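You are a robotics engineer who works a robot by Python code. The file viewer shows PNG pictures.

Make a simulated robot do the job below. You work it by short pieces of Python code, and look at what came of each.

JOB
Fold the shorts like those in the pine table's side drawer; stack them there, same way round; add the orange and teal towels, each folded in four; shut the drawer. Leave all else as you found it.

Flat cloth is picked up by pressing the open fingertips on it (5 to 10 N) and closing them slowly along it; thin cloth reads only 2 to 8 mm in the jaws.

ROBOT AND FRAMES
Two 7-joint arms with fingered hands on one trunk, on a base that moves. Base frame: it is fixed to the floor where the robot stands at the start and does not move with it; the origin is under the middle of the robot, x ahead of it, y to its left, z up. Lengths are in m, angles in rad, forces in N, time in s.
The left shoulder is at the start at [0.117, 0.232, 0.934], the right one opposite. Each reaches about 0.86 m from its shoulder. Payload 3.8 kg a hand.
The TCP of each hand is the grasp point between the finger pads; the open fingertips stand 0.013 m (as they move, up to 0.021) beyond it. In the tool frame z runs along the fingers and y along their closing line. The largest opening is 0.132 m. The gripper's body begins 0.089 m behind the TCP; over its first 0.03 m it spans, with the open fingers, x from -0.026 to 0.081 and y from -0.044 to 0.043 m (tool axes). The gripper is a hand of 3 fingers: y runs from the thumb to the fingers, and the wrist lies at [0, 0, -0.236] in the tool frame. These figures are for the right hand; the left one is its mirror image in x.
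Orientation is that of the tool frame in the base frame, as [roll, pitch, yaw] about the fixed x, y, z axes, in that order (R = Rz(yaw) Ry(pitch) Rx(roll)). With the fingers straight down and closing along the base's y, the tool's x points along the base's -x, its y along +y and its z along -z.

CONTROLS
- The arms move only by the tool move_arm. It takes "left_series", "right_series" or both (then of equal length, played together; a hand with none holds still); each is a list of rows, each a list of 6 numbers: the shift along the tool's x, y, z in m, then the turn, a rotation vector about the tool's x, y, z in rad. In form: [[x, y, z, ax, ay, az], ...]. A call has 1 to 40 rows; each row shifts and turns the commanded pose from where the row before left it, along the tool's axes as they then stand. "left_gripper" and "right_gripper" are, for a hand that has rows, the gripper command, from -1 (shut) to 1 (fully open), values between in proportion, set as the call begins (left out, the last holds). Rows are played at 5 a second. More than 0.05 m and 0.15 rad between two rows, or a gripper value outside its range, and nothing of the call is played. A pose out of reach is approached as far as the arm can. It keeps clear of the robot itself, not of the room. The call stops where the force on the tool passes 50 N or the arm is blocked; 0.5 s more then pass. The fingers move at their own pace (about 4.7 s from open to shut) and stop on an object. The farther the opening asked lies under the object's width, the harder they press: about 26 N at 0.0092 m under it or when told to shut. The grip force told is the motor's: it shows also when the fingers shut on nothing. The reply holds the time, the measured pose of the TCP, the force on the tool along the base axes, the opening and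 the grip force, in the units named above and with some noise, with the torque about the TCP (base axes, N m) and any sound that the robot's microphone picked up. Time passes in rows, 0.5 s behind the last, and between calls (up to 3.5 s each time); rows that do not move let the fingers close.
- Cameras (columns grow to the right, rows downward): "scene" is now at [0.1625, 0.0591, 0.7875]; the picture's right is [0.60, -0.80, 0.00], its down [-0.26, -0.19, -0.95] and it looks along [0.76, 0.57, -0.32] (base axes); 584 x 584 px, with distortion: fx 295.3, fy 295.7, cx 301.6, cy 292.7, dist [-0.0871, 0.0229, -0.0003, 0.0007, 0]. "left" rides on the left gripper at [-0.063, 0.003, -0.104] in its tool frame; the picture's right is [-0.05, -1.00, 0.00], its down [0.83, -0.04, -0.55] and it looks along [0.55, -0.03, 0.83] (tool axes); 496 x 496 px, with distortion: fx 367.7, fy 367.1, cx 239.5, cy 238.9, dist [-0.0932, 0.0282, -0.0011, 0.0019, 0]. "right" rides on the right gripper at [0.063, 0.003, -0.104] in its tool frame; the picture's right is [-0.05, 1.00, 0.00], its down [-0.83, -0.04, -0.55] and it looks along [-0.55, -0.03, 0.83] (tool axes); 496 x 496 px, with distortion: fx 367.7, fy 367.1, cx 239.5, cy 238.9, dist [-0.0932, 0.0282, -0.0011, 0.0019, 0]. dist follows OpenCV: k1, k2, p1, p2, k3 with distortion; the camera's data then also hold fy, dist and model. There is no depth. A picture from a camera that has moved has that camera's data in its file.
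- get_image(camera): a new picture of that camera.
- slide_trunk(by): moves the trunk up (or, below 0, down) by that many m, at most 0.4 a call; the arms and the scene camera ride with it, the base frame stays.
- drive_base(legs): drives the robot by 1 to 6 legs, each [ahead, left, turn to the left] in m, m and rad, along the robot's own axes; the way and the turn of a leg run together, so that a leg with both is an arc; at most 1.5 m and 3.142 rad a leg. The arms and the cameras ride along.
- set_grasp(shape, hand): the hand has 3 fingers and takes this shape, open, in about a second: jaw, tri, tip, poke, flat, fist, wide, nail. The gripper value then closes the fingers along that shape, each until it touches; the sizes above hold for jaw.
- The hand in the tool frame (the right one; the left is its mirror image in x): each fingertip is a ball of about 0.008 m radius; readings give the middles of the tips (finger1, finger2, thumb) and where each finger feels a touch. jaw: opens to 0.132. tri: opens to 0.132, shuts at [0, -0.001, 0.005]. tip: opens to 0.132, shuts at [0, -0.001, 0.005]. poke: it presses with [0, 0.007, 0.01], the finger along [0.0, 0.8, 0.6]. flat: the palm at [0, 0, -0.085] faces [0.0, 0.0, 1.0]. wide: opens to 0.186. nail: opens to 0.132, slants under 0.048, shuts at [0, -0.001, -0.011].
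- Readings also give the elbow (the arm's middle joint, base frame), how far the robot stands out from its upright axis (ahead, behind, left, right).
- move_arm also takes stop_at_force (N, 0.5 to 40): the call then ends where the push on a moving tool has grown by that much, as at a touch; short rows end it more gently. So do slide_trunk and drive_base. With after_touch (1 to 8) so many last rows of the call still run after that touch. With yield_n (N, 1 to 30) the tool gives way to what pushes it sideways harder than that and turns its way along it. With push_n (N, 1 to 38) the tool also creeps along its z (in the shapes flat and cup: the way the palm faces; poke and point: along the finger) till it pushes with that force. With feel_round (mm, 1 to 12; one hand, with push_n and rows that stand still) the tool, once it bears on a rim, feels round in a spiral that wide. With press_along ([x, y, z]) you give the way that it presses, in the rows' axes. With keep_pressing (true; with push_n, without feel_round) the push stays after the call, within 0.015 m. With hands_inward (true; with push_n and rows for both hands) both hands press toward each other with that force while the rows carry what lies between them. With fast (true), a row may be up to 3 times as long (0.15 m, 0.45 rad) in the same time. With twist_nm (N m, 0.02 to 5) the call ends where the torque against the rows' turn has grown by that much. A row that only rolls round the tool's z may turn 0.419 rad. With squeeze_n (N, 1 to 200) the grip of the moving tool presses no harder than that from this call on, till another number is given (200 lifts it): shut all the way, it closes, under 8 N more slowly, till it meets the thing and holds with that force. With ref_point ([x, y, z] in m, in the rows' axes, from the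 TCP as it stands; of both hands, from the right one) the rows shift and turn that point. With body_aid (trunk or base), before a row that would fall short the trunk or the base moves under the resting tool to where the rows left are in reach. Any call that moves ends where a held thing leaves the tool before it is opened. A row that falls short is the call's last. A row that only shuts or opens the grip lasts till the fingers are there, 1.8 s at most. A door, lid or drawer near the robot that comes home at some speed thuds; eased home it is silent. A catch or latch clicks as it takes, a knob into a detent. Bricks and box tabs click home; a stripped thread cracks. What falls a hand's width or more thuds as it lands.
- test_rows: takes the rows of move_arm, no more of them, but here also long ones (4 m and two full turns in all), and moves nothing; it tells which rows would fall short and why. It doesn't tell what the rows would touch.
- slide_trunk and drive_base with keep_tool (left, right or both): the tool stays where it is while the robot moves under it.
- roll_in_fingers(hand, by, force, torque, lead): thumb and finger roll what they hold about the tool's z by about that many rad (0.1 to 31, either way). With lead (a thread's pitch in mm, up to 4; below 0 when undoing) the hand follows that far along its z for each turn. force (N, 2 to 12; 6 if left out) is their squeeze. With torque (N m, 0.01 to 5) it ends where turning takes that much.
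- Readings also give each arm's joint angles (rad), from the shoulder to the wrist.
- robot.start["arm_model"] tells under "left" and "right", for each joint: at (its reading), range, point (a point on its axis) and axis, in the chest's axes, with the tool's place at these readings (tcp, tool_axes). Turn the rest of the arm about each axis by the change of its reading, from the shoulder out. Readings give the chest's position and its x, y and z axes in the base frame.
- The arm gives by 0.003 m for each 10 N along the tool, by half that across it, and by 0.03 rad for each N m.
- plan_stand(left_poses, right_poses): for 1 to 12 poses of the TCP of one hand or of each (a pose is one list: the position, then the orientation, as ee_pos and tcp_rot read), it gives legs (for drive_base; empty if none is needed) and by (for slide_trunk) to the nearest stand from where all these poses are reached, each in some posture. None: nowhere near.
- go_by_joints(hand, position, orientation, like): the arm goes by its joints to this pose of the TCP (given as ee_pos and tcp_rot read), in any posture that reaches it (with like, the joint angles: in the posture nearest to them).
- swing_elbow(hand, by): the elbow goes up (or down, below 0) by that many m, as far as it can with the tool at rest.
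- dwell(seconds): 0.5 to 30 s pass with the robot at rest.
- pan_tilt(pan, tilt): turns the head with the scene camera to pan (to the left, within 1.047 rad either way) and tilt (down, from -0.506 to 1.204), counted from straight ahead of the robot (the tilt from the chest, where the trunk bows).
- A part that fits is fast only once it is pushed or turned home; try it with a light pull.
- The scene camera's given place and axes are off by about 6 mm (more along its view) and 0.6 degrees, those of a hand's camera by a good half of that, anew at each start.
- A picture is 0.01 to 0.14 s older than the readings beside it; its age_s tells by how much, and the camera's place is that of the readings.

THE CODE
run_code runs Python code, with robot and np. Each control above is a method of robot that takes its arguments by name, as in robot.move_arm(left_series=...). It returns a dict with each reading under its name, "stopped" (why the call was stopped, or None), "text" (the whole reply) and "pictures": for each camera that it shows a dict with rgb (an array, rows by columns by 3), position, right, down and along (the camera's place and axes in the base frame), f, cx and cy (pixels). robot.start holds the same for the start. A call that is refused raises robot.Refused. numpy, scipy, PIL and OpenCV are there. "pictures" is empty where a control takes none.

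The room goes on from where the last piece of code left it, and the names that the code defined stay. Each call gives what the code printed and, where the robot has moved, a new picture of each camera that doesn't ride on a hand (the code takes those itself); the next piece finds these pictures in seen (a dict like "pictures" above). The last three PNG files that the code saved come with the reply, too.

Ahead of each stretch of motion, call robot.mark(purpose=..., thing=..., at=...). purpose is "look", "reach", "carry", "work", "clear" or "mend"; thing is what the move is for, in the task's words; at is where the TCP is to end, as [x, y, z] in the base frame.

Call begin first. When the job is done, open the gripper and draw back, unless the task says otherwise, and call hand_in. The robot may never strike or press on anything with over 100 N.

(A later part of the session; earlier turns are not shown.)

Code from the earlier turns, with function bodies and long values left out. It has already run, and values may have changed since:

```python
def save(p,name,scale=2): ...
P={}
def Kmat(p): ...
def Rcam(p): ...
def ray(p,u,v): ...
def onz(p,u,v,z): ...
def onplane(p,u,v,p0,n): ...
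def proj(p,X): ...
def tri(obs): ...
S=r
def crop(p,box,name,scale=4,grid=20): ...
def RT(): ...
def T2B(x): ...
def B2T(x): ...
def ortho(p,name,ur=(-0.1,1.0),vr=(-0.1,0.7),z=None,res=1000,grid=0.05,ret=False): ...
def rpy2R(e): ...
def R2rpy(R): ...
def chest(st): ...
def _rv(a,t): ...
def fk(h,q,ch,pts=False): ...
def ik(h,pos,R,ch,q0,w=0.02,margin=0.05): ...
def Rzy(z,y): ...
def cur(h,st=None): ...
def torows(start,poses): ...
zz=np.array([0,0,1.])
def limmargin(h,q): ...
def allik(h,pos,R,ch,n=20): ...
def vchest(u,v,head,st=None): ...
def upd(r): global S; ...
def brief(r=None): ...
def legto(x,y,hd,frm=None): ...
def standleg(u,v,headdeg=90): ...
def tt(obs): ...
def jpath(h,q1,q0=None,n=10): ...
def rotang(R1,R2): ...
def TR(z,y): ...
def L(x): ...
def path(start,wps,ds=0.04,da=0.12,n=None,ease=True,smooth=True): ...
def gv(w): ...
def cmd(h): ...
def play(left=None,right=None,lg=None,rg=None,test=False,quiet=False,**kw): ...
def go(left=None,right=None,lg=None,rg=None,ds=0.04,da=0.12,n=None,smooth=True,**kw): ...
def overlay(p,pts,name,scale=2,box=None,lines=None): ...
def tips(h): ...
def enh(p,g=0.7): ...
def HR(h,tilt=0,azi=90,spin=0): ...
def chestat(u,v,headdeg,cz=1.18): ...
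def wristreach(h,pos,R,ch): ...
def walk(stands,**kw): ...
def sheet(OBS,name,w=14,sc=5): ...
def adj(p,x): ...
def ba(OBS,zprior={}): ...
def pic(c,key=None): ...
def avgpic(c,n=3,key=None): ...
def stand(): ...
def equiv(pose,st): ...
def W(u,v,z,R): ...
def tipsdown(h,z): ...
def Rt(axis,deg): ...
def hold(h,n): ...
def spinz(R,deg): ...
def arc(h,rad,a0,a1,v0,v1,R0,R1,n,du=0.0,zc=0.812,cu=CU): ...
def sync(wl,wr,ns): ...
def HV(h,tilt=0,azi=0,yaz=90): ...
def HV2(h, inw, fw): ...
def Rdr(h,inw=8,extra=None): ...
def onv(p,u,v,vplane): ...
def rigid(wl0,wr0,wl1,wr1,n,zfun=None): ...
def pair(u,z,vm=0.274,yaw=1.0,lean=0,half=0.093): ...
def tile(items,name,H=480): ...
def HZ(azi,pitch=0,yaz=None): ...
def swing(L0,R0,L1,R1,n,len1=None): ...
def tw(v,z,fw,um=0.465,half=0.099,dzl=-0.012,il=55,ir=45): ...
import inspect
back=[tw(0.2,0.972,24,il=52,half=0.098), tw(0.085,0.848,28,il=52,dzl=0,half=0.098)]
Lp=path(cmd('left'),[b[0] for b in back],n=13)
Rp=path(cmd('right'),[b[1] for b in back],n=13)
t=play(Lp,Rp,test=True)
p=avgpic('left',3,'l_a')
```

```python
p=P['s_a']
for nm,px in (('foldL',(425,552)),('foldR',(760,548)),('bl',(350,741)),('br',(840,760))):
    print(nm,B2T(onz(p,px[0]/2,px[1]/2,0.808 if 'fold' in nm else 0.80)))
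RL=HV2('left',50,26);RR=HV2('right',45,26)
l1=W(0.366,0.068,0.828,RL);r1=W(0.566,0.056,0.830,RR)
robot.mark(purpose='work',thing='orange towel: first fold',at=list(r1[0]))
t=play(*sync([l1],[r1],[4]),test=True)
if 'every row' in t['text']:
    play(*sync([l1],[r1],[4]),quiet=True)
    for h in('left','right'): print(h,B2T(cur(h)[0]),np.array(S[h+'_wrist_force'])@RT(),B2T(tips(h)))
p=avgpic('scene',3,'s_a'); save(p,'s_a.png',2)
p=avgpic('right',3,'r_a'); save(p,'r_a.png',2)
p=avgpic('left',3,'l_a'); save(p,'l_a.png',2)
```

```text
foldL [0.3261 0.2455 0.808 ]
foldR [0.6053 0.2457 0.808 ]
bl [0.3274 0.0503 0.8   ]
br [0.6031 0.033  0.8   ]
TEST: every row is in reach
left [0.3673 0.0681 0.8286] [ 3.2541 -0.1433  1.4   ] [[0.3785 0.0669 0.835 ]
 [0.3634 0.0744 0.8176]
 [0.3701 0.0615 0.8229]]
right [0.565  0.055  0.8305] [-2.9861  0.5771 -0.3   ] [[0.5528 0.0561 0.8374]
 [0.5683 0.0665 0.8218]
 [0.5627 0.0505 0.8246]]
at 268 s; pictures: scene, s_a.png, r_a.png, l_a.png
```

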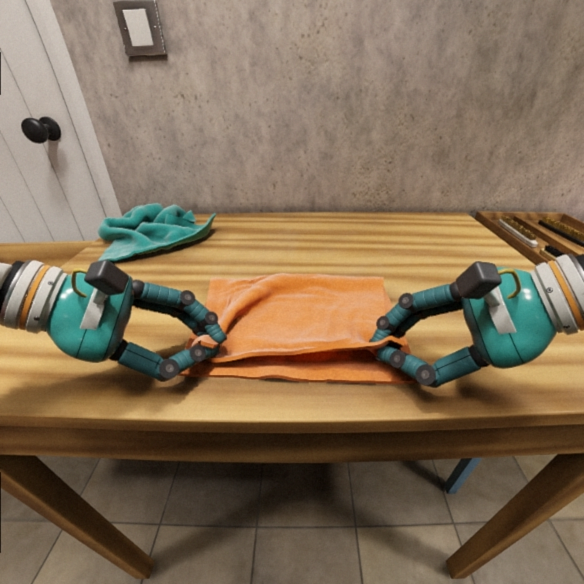

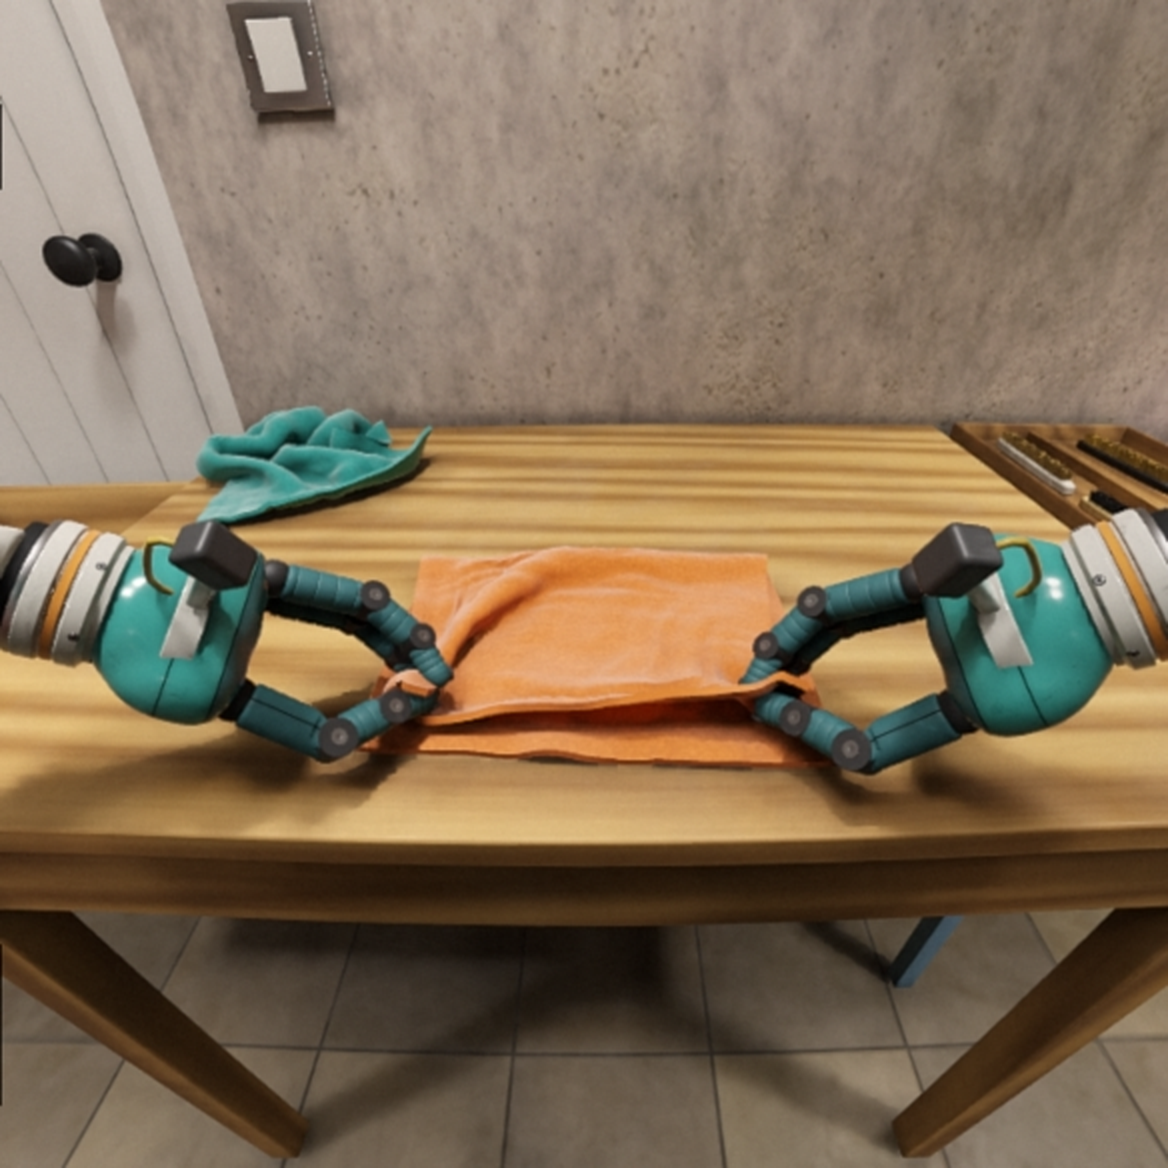

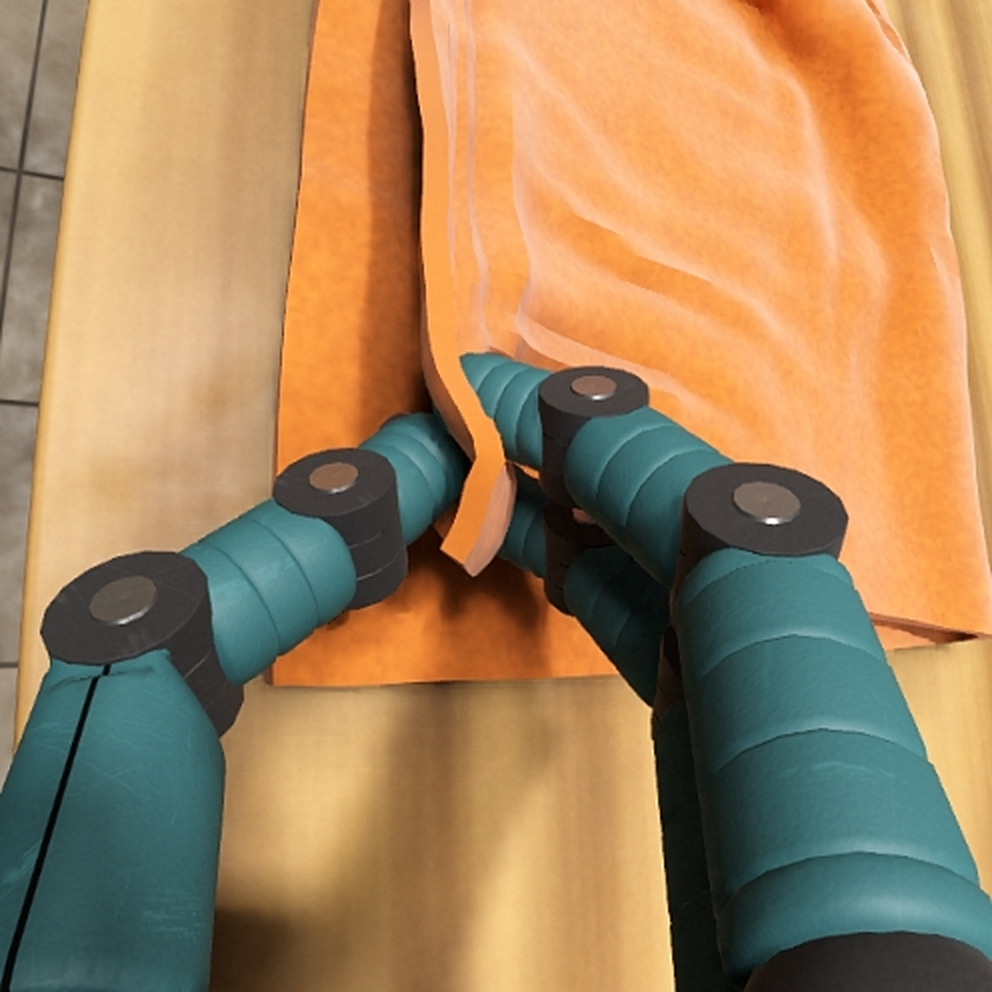

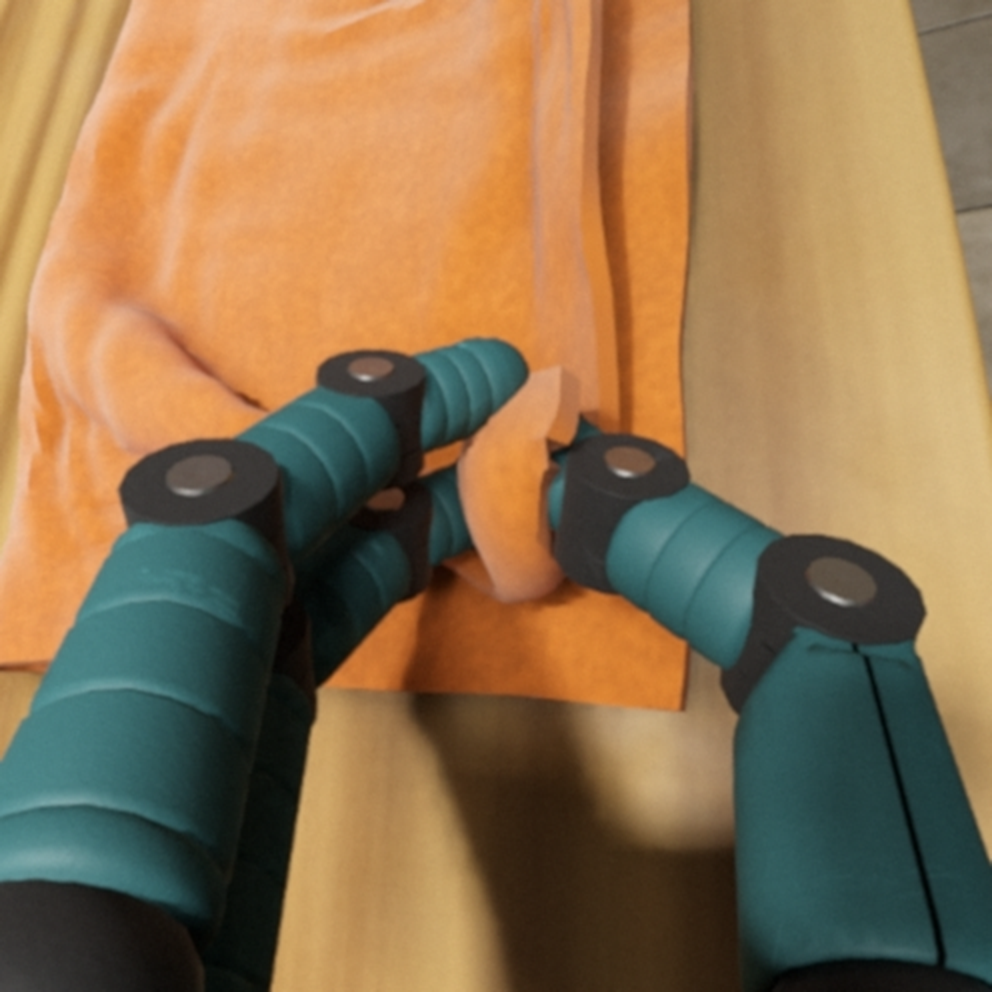

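```python
def RF(h,inw,lean,yaw=0):
    """fingers toward -u; left hand near, right hand far; lean>0: tips toward -u"""
    return Rt('z',yaw)@Rt('v',lean)@Rdr(h,inw)
print((RF('left',0,20)[:,2])@RT(), (RF('left',20,0)[:,2])@RT(),(RF('right',20,0)[:,2])@RT(),(RF('right',0,0)[:,1])@RT(),(RF('left',0,0)[:,1])@RT())
def f2(u,z,lean,vl=0.062,vr=0.212,il=20,ir=8):
    return W(u,vl,z,RF('left',il,lean)),W(u,vr,z,RF('right',ir,lean))
seq=[f2(0.35,0.93,-8),f2(0.35,0.82,-8),f2(0.40,0.90,-5),f2(0.47,0.925,8),f2(0.58,0.84,22),f2(0.63,0.85,22),f2(0.49,0.92,-14),f2(0.49,0.82,-14)]
for st in [stand(),(0.55,-0.36,110),(0.62,-0.33,120),(0.58,-0.30,120),(0.66,-0.28,127),(0.6,-0.25,127)]:
    Ls=[equiv(s[0],st) for s in seq];Rs=[equiv(s[1],st) for s in seq]
    L0=(cur('left')[0]+zz*0.1,cur('left')[1]);R0=(cur('right')[0]+zz*0.1,cur('right')[1])
    print(st,np.round([wristreach('right',*x,chest(S)) for x in Rs],2),np.round([wristreach('left',*x,chest(S)) for x in Ls],2))
    try: play([L0]+Ls,[R0]+Rs,test=True)
    except Exception as e: print(e)
```

```text
[-0.342  -0.     -0.9397] [ 0.      0.342  -0.9397] [-0.     -0.342  -0.9397] [-1.  0.  0.] [-1.  0.  0.]
(np.float64(0.46623734670092154), np.float64(-0.3789865915059325), np.float64(90.18085446024888)) [0.71 0.72 0.68 0.63 0.61 0.61 0.66 0.67] [0.35 0.38 0.37 0.43 0.56 0.6  0.4  0.42]
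TEST: left hand would fall short: row 5, 6, 7 (row 5: the arm would meet the other arm; short by 0.003 m and 0.017 rad; another posture of the arm reaches the last pose; with body_aid the robot looks for a place from which the rows are in reach) | right hand would fall short: row 2, 3, 4, 5, 8, 9 (row 2: the arm is stretched; short by 0.065 m and 0.401 rad; the last pose is in reach with the trunk moved by -0.1 m; with body_aid the robot looks for a place from which the rows are in reach)
(0.55, -0.36, 110) [0.67 0.68 0.63 0.56 0.53 0.52 0.6  0.62] [0.4  0.43 0.41 0.44 0.54 0.57 0.42 0.44]
TEST: right hand would fall short: row 2, 3, 4 (row 2: the arm is stretched; short by 0.031 m and 0.209 rad; another posture of the arm reaches the last pose; with body_aid the robot looks for a place from which the rows are in reach)
(0.62, -0.33, 120) [0.66 0.67 0.61 0.53 0.48 0.46 0.58 0.59] [0.42 0.44 0.41 0.42 0.5  0.53 0.41 0.44]
TEST: right hand would fall short: row 2, 3, 4 (row 2: the arm is stretched; short by 0.023 m and 0.157 rad; another posture of the arm reaches the last pose; with body_aid the robot looks for a place from which the rows are in reach)
(0.58, -0.3, 120) [0.61 0.62 0.57 0.49 0.44 0.43 0.53 0.55] [0.38 0.41 0.38 0.4  0.5  0.53 0.39 0.41]
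TEST: every row is in reach
(0.66, -0.28, 127) [0.63 0.65 0.58 0.49 0.42 0.4  0.54 0.56] [0.41 0.43 0.39 0.38 0.46 0.48 0.38 0.41]
TEST: right hand would fall short: row 2, 3 (row 2: the arm is stretched; short by 0.004 m and 0.035 rad; another posture of the arm reaches the last pose; with body_aid the robot looks for a place from which the rows are in reach)
(0.6, -0.25, 127) [0.56 0.58 0.52 0.43 0.38 0.36 0.48 0.5 ] [0.36 0.39 0.36 0.37 0.46 0.49 0.36 0.39]
TEST: left hand would fall short: row 7 (row 7: the arm would meet the robot's body; short by 0.006 m and 0.0 rad; another posture of the arm reaches the last pose; with body_aid the robot looks for a place from which the rows are in reach)
at 268 s; pictures: scene
```

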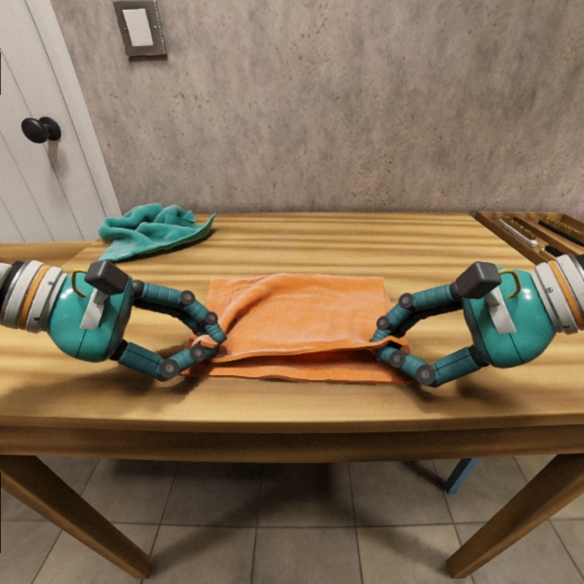

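```python
RL=HV2('left',50,26);RR=HV2('right',45,26)
wl=[W(0.366,0.068,0.829,RL),W(0.364,0.067,0.829,RL),W(0.30,0.056,0.832,RL),W(0.285,0.05,0.90,HV2('left',40,20))]
wr=[W(0.566,0.056,0.831,RR),W(0.568,0.055,0.831,RR),W(0.63,0.046,0.834,RR),W(0.645,0.05,0.90,HV2('right',35,20))]
robot.mark(purpose='clear',thing='orange towel',at=list(wr[-1][0]))
Lp,Rp=sync(wl,wr,[4,2,6,3])
t=play(Lp,Rp,test=True)
if 'every row' in t['text']:
    play(Lp,Rp,lg=gv(0.032),rg=gv(0.032),quiet=True)
    for h in('left','right'): print(h,B2T(cur(h)[0]),np.array(S[h+'_wrist_force'])@RT(),S[h+'_grip_width'])
p=avgpic('scene',3,'s_a'); save(p,'s_a.png',2)
p=avgpic('right',3,'r_a'); save(p,'r_a.png',2)
p=avgpic('left',3,'l_a'); save(p,'l_a.png',2)
```

```text
TEST: every row is in reach
left [0.285  0.05   0.9005] [ 0.2006 -0.6081 -0.8   ] 0.032
right [0.6452 0.0494 0.9006] [0.3858 0.1766 0.3   ] 0.0323
at 273 s; pictures: scene, s_a.png, r_a.png, l_a.png
```

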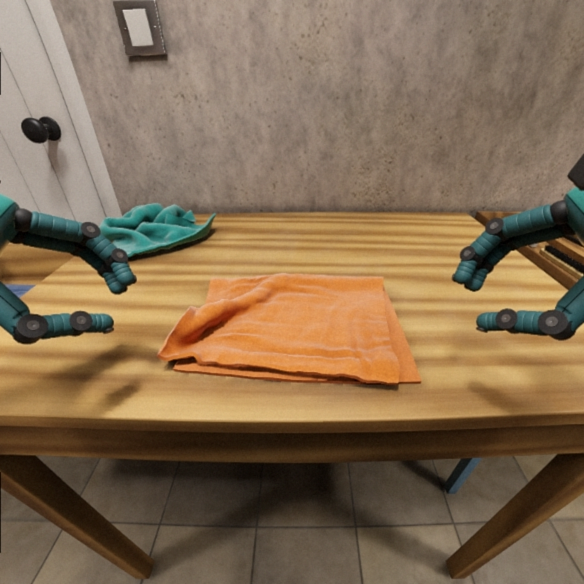

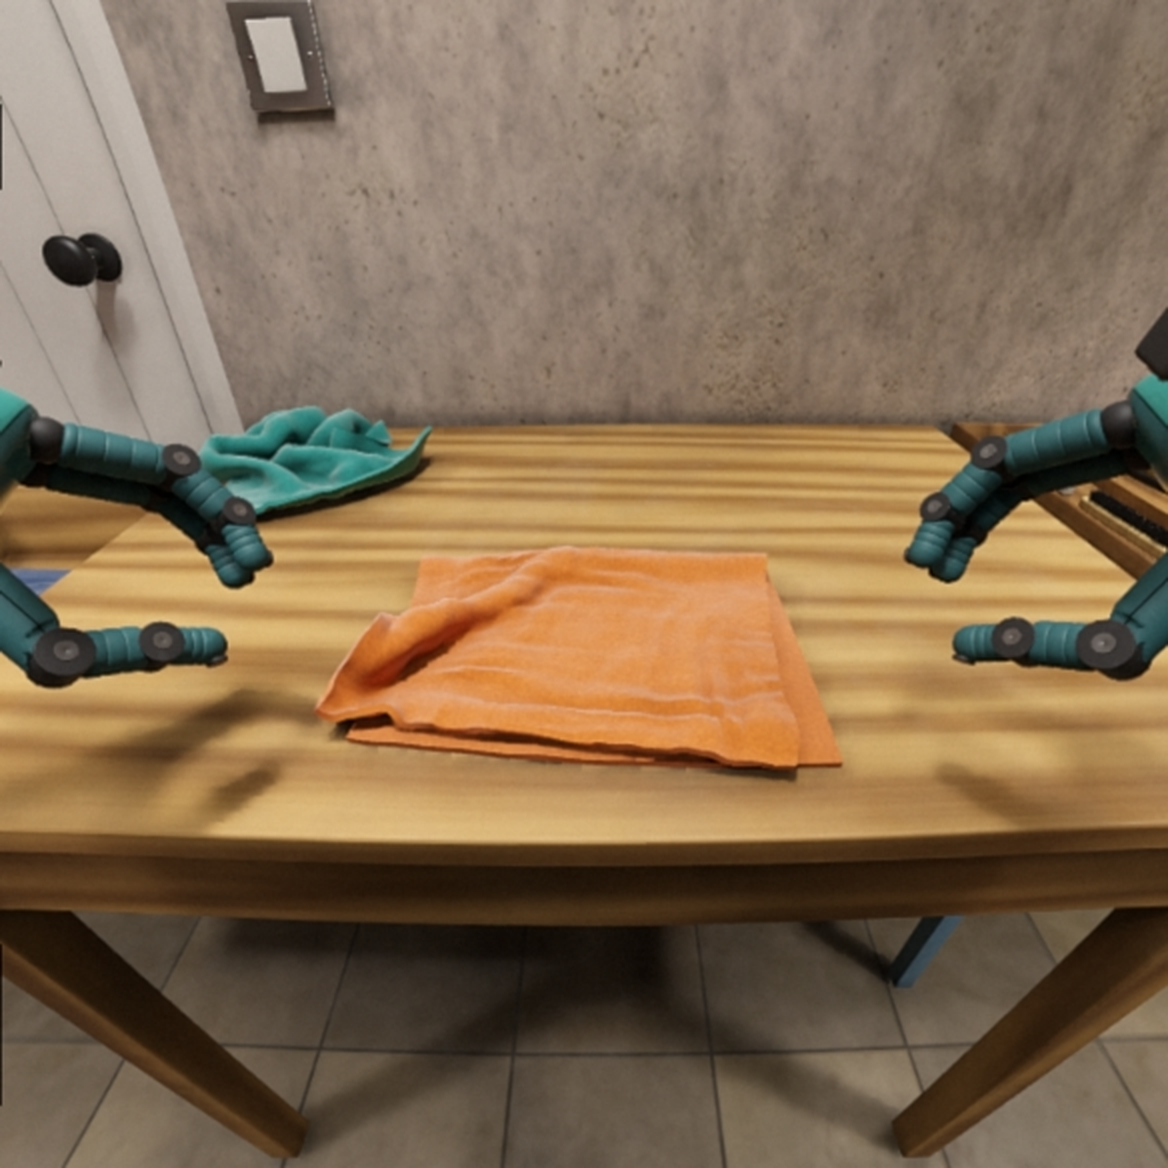

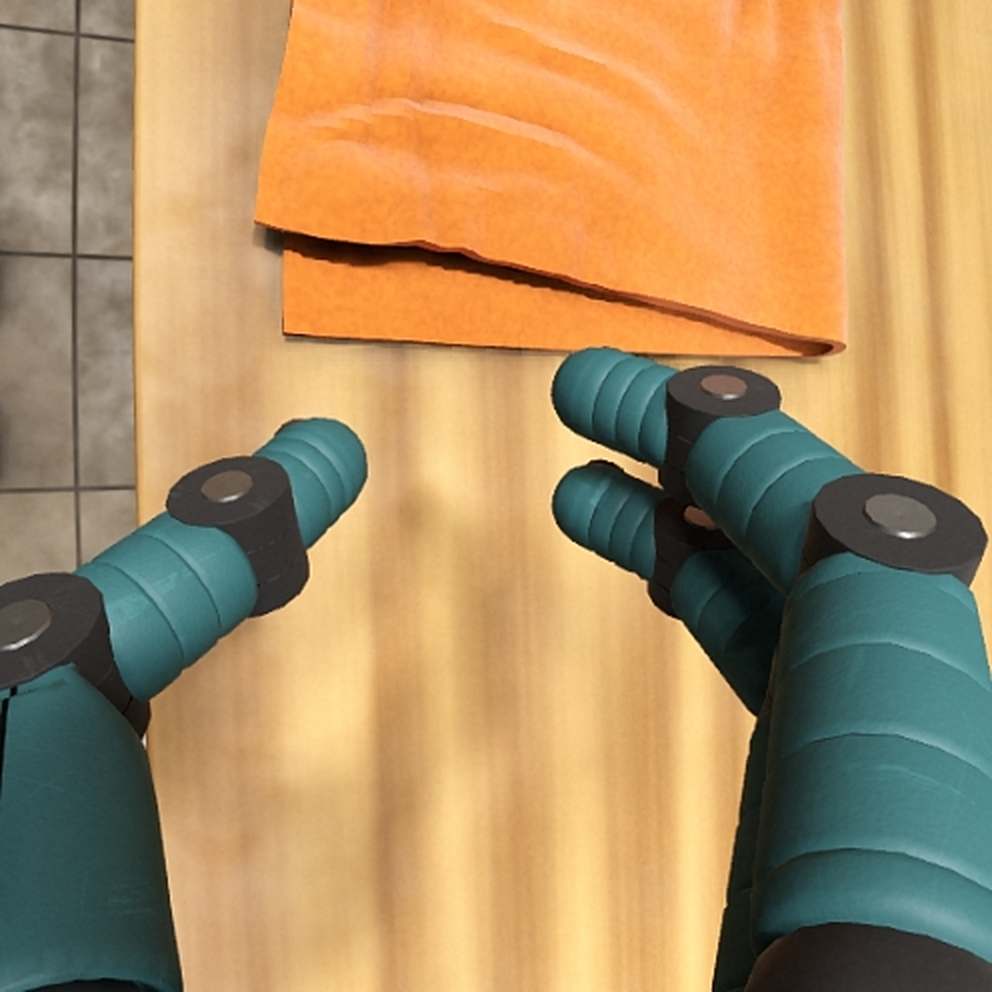

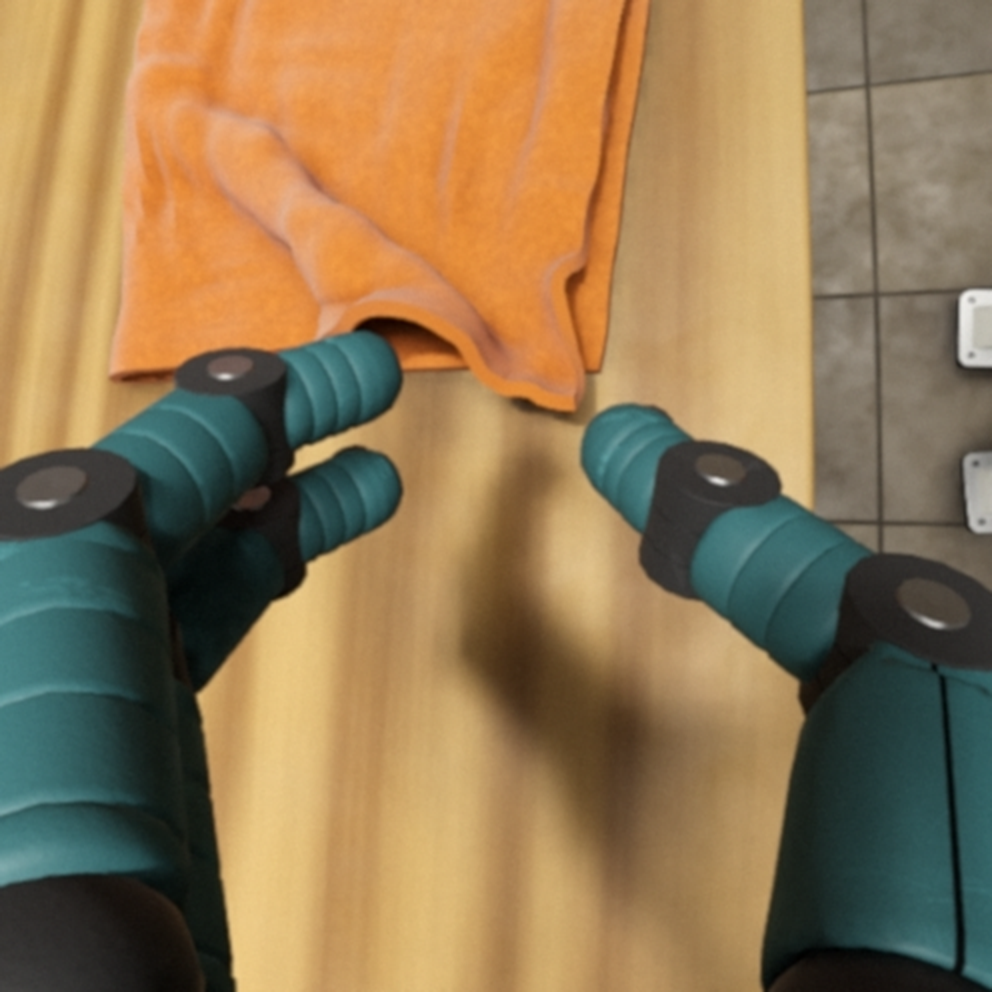

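```python
ortho(P['s_a'],'o1.png',(0.27,0.66),(-0.01,0.29),z=0.804,res=2200,grid=0.025)
ortho(P['r_a'],'o2.png',(0.45,0.66),(-0.01,0.29),z=0.804,res=2600,grid=0.025)
ortho(P['l_a'],'o3.png',(0.27,0.50),(-0.01,0.29),z=0.804,res=2600,grid=0.025)
print('top R',tt([(P['s_a'],797/2,767/2),(P['r_a'],254/2,220/2)]))
print('bot R',tt([(P['s_a'],842/2,764/2),(P['r_a'],283/2,333/2)]))
print('top L',tt([(P['s_a'],316/2,710/2),(P['l_a'],574/2,408/2)]))
print('bot L',tt([(P['s_a'],347/2,740/2),(P['l_a'],601/2,372/2)]))
print('fold L',tt([(P['s_a'],421/2,557/2),(P['l_a'],111/2,377/2)]))
print('fold R',tt([(P['s_a'],766/2,555/2),(P['r_a'],845/2,345/2)]))
print('ridge',tt([(P['s_a'],382/2,615/2),(P['l_a'],385/2,312/2)]))
```

```text
top R (array([0.5725, 0.0212, 0.8115]), [0.0012, 0.0012])
bot R (array([0.6014, 0.0291, 0.8024]), [0.001, 0.001])
top L (array([0.3118, 0.0528, 0.8214]), [0.001, 0.001])
bot L (array([0.3265, 0.0484, 0.8023]), [0.0005, 0.0005])
fold L (array([0.3291, 0.2255, 0.8154]), [0.0001, 0.0001])
fold R (array([0.6023, 0.2191, 0.818 ]), [0.0005, 0.0005])
ridge (array([0.3375, 0.1041, 0.8445]), [0.0049, 0.0049])
at 273 s; pictures: o1.png, o2.png, o3.png
```

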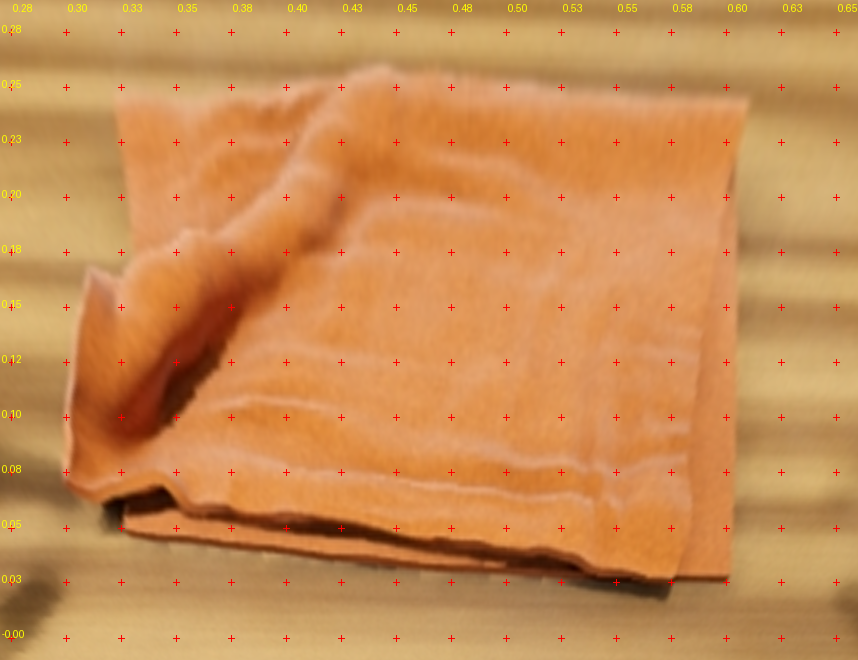

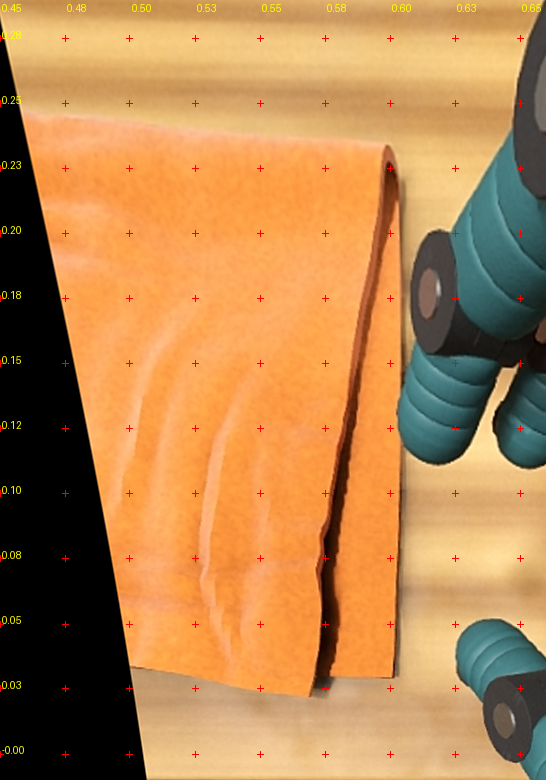

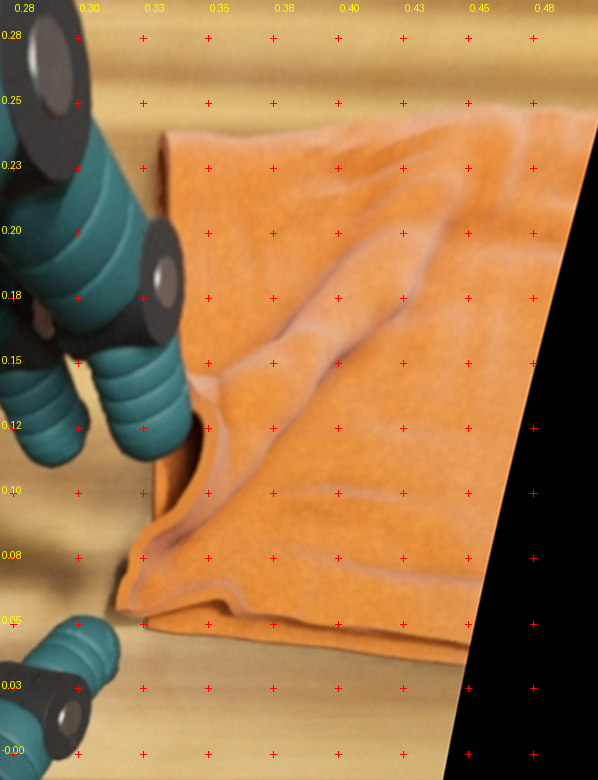

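```python
ps=avgpic('scene',6,'s_a');pl=avgpic('left',6,'l_a')
crop(ps,(150,290,250,385),'c1.png',9,10)
crop(pl,(150,100,330,230),'c2.png',5,10)
crop(ps,(230,335,430,395),'c3.png',6,10)
```

```text
at 273 s; pictures: c1.png, c2.png, c3.png
```

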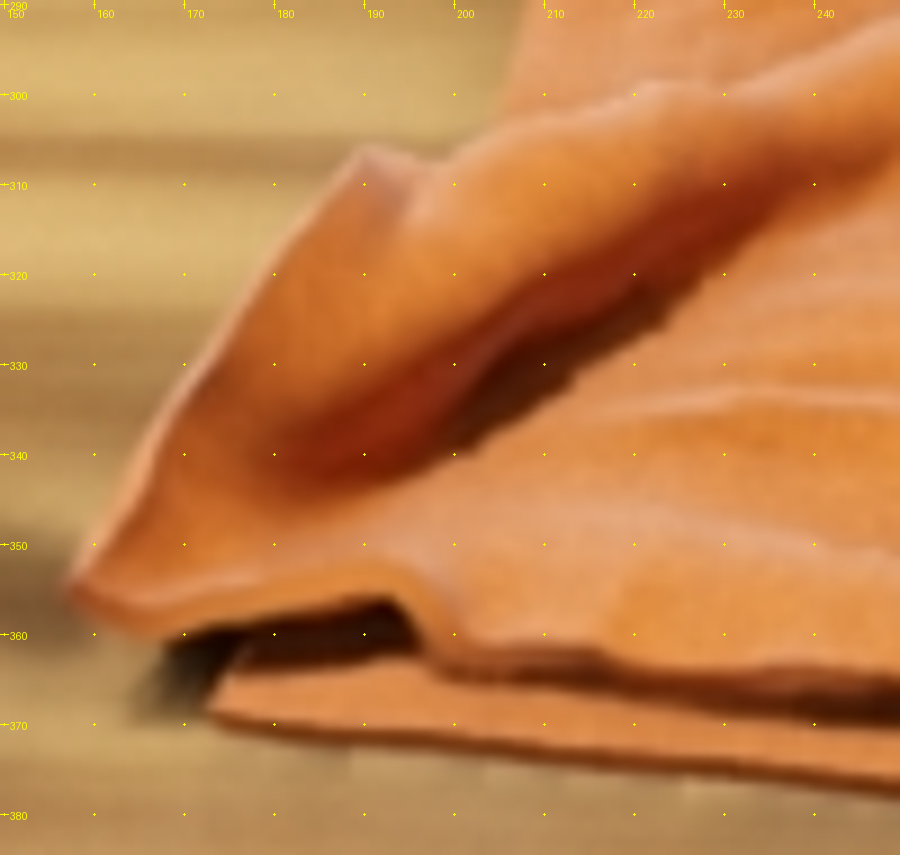

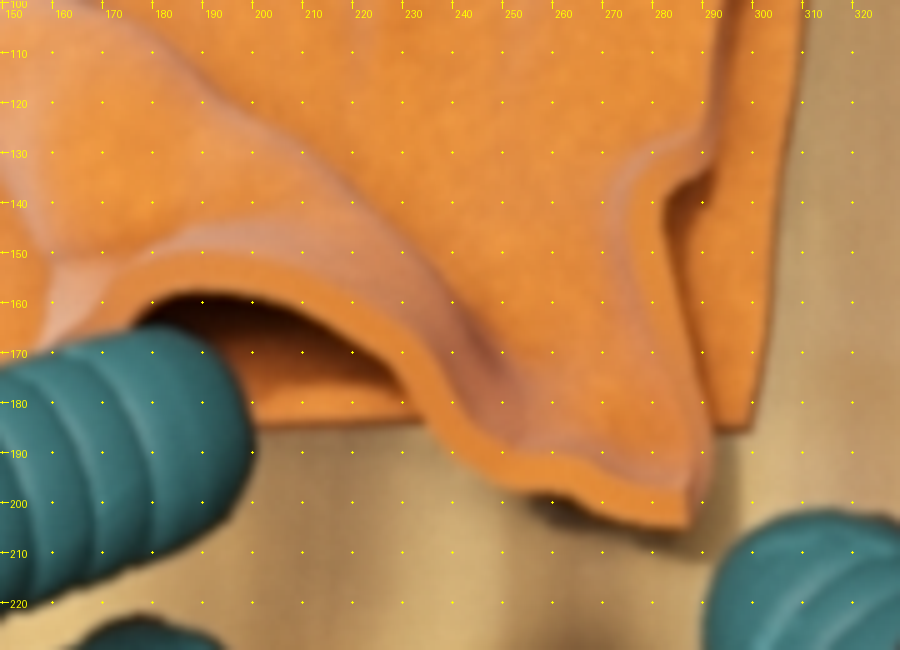

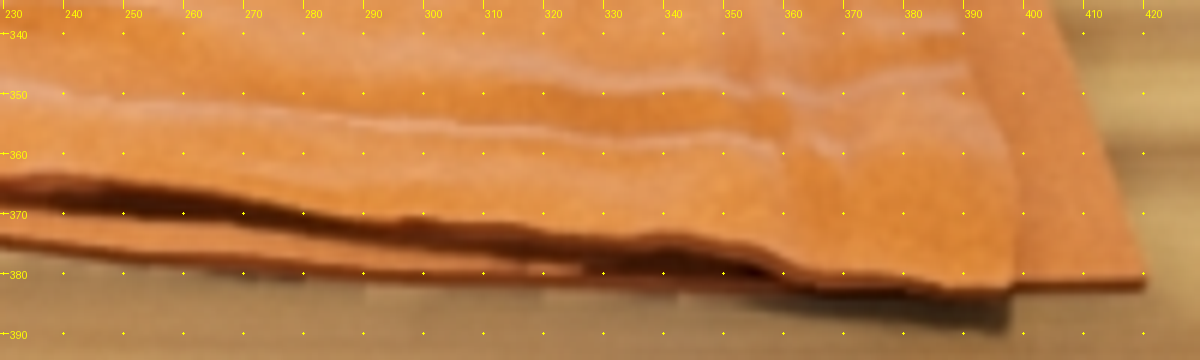

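```python
Rc=HV('left',38,45,45)
wl=[W(0.292,0.035,0.85,Rc),W(0.303,0.044,0.8275,Rc),W(0.329,0.070,0.8265,Rc)]
robot.mark(purpose='mend',thing='orange towel: skewed top layer',at=list(wl[-1][0]))
Lp,_=sync(wl,None,[6,2,4])
t=play(Lp,None,test=True)
if 'every row' in t['text']:
    r=play(Lp,None,lg=gv(0.032),quiet=True)
    print(r['stopped'],B2T(cur('left')[0]),np.array(S['left_wrist_force'])@RT(),B2T(tips('left')),r.get('left_touch'))
p=avgpic('scene',3,'s_a'); crop(p,(100,240,300,420),'s_a.png',5,0)
p=avgpic('left',3,'l_a'); save(p,'l_a.png',2)
```

```text
TEST: every row is in reach
None [0.3292 0.0699 0.8263] [ 0.1526 -0.1634 -0.5   ] [[0.3527 0.0774 0.8359]
 [0.3359 0.0941 0.8367]
 [0.3175 0.0583 0.8084]] None
at 276 s; pictures: scene, s_a.png, l_a.png
```

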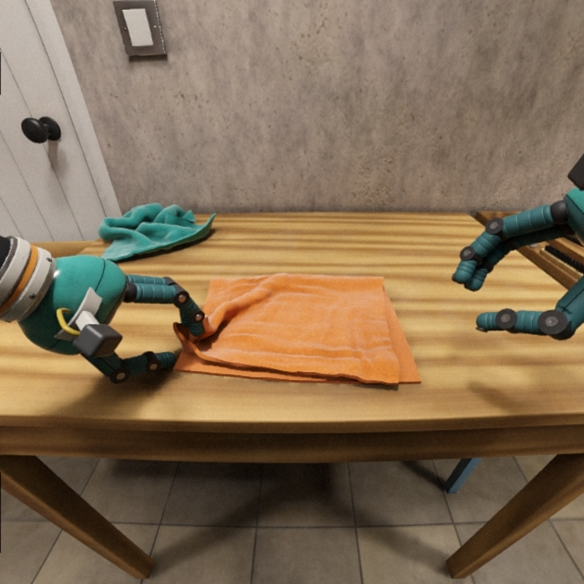

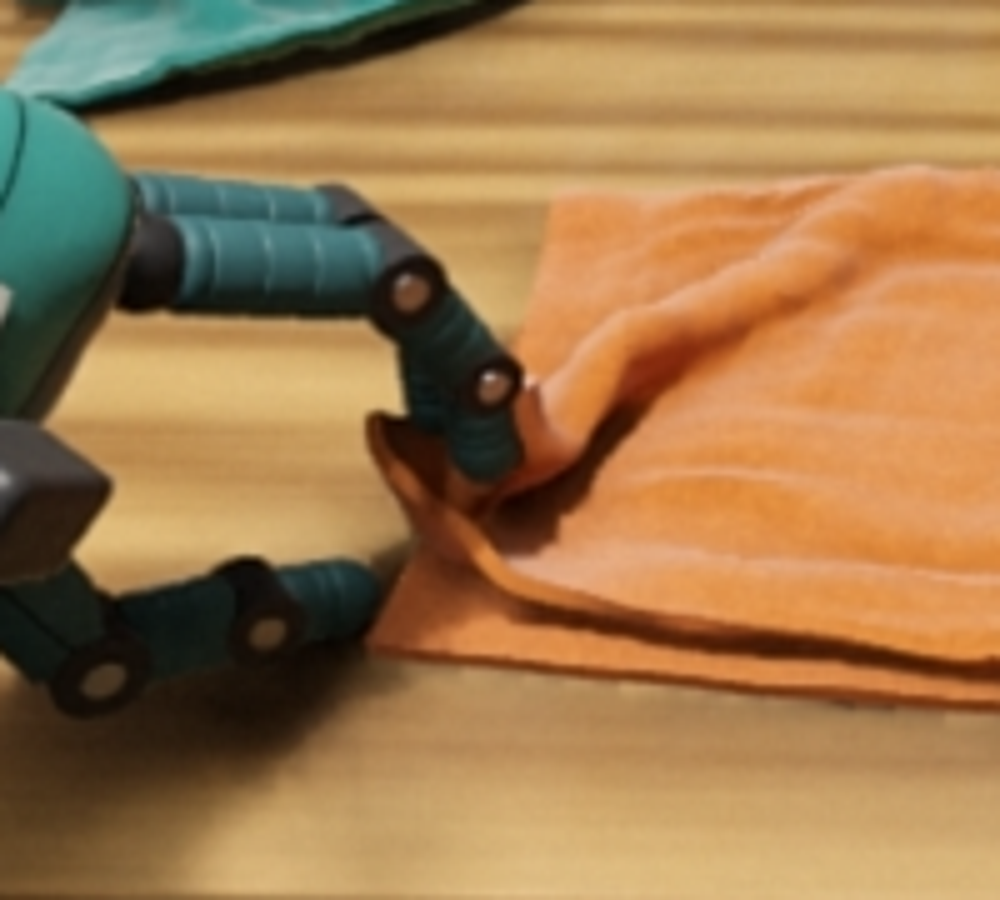

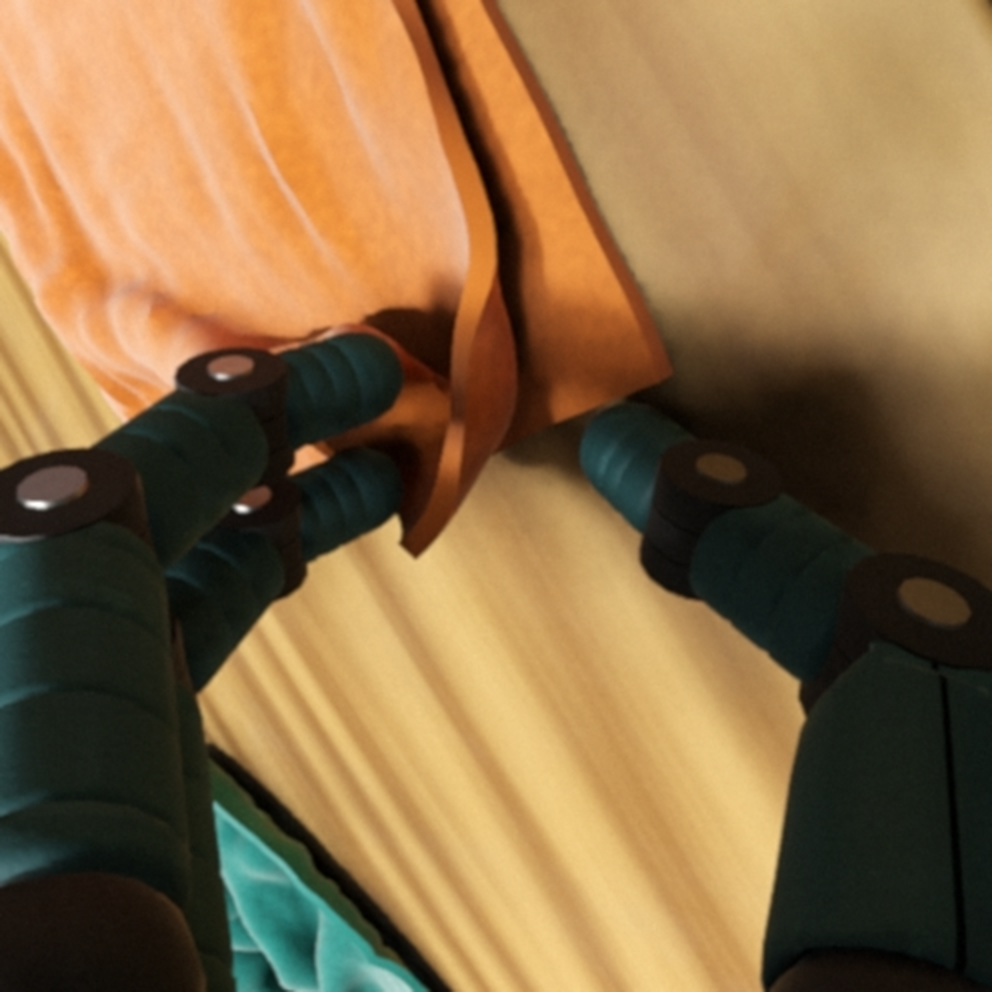

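```python
robot.mark(purpose='mend',thing='orange towel: skewed top layer',at=list(T2B([0.349,0.043,0.838])))
Lp,_=sync([W(0.330,0.071,0.831,Rc),W(0.330,0.071,0.831,Rc)],None,[2,5])
r=play(Lp,None,lg=-1,quiet=True)
print(S['left_fingertips'],r.get('left_touch'))
Lp,_=sync([W(0.338,0.058,0.845,Rc),W(0.349,0.043,0.838,Rc)],None,[3,4])
r=play(Lp,None,quiet=True)
print(r['stopped'],B2T(cur('left')[0]),np.array(S['left_wrist_force'])@RT(),S['left_fingertips'])
p=avgpic('scene',3,'s_a'); crop(p,(120,240,440,420),'s_a.png',4,0)
p=avgpic('left',3,'l_a'); save(p,'l_a.png',2)
p=avgpic('right',3,'r_a'); save(p,'r_a.png',2)
```

```text
[[-0.0119, 0.006, 0.0067], [0.0118, 0.005, 0.0065], [-0.0004, -0.0117, 0.005]] None
None [0.3493 0.043  0.8382] [-0.1286 -0.0589 -0.7   ] [[-0.0115, 0.0062, 0.0063], [0.0118, 0.0028, 0.0066], [0.0, -0.0084, 0.004]]
at 280 s; pictures: scene, s_a.png, l_a.png, r_a.png
```

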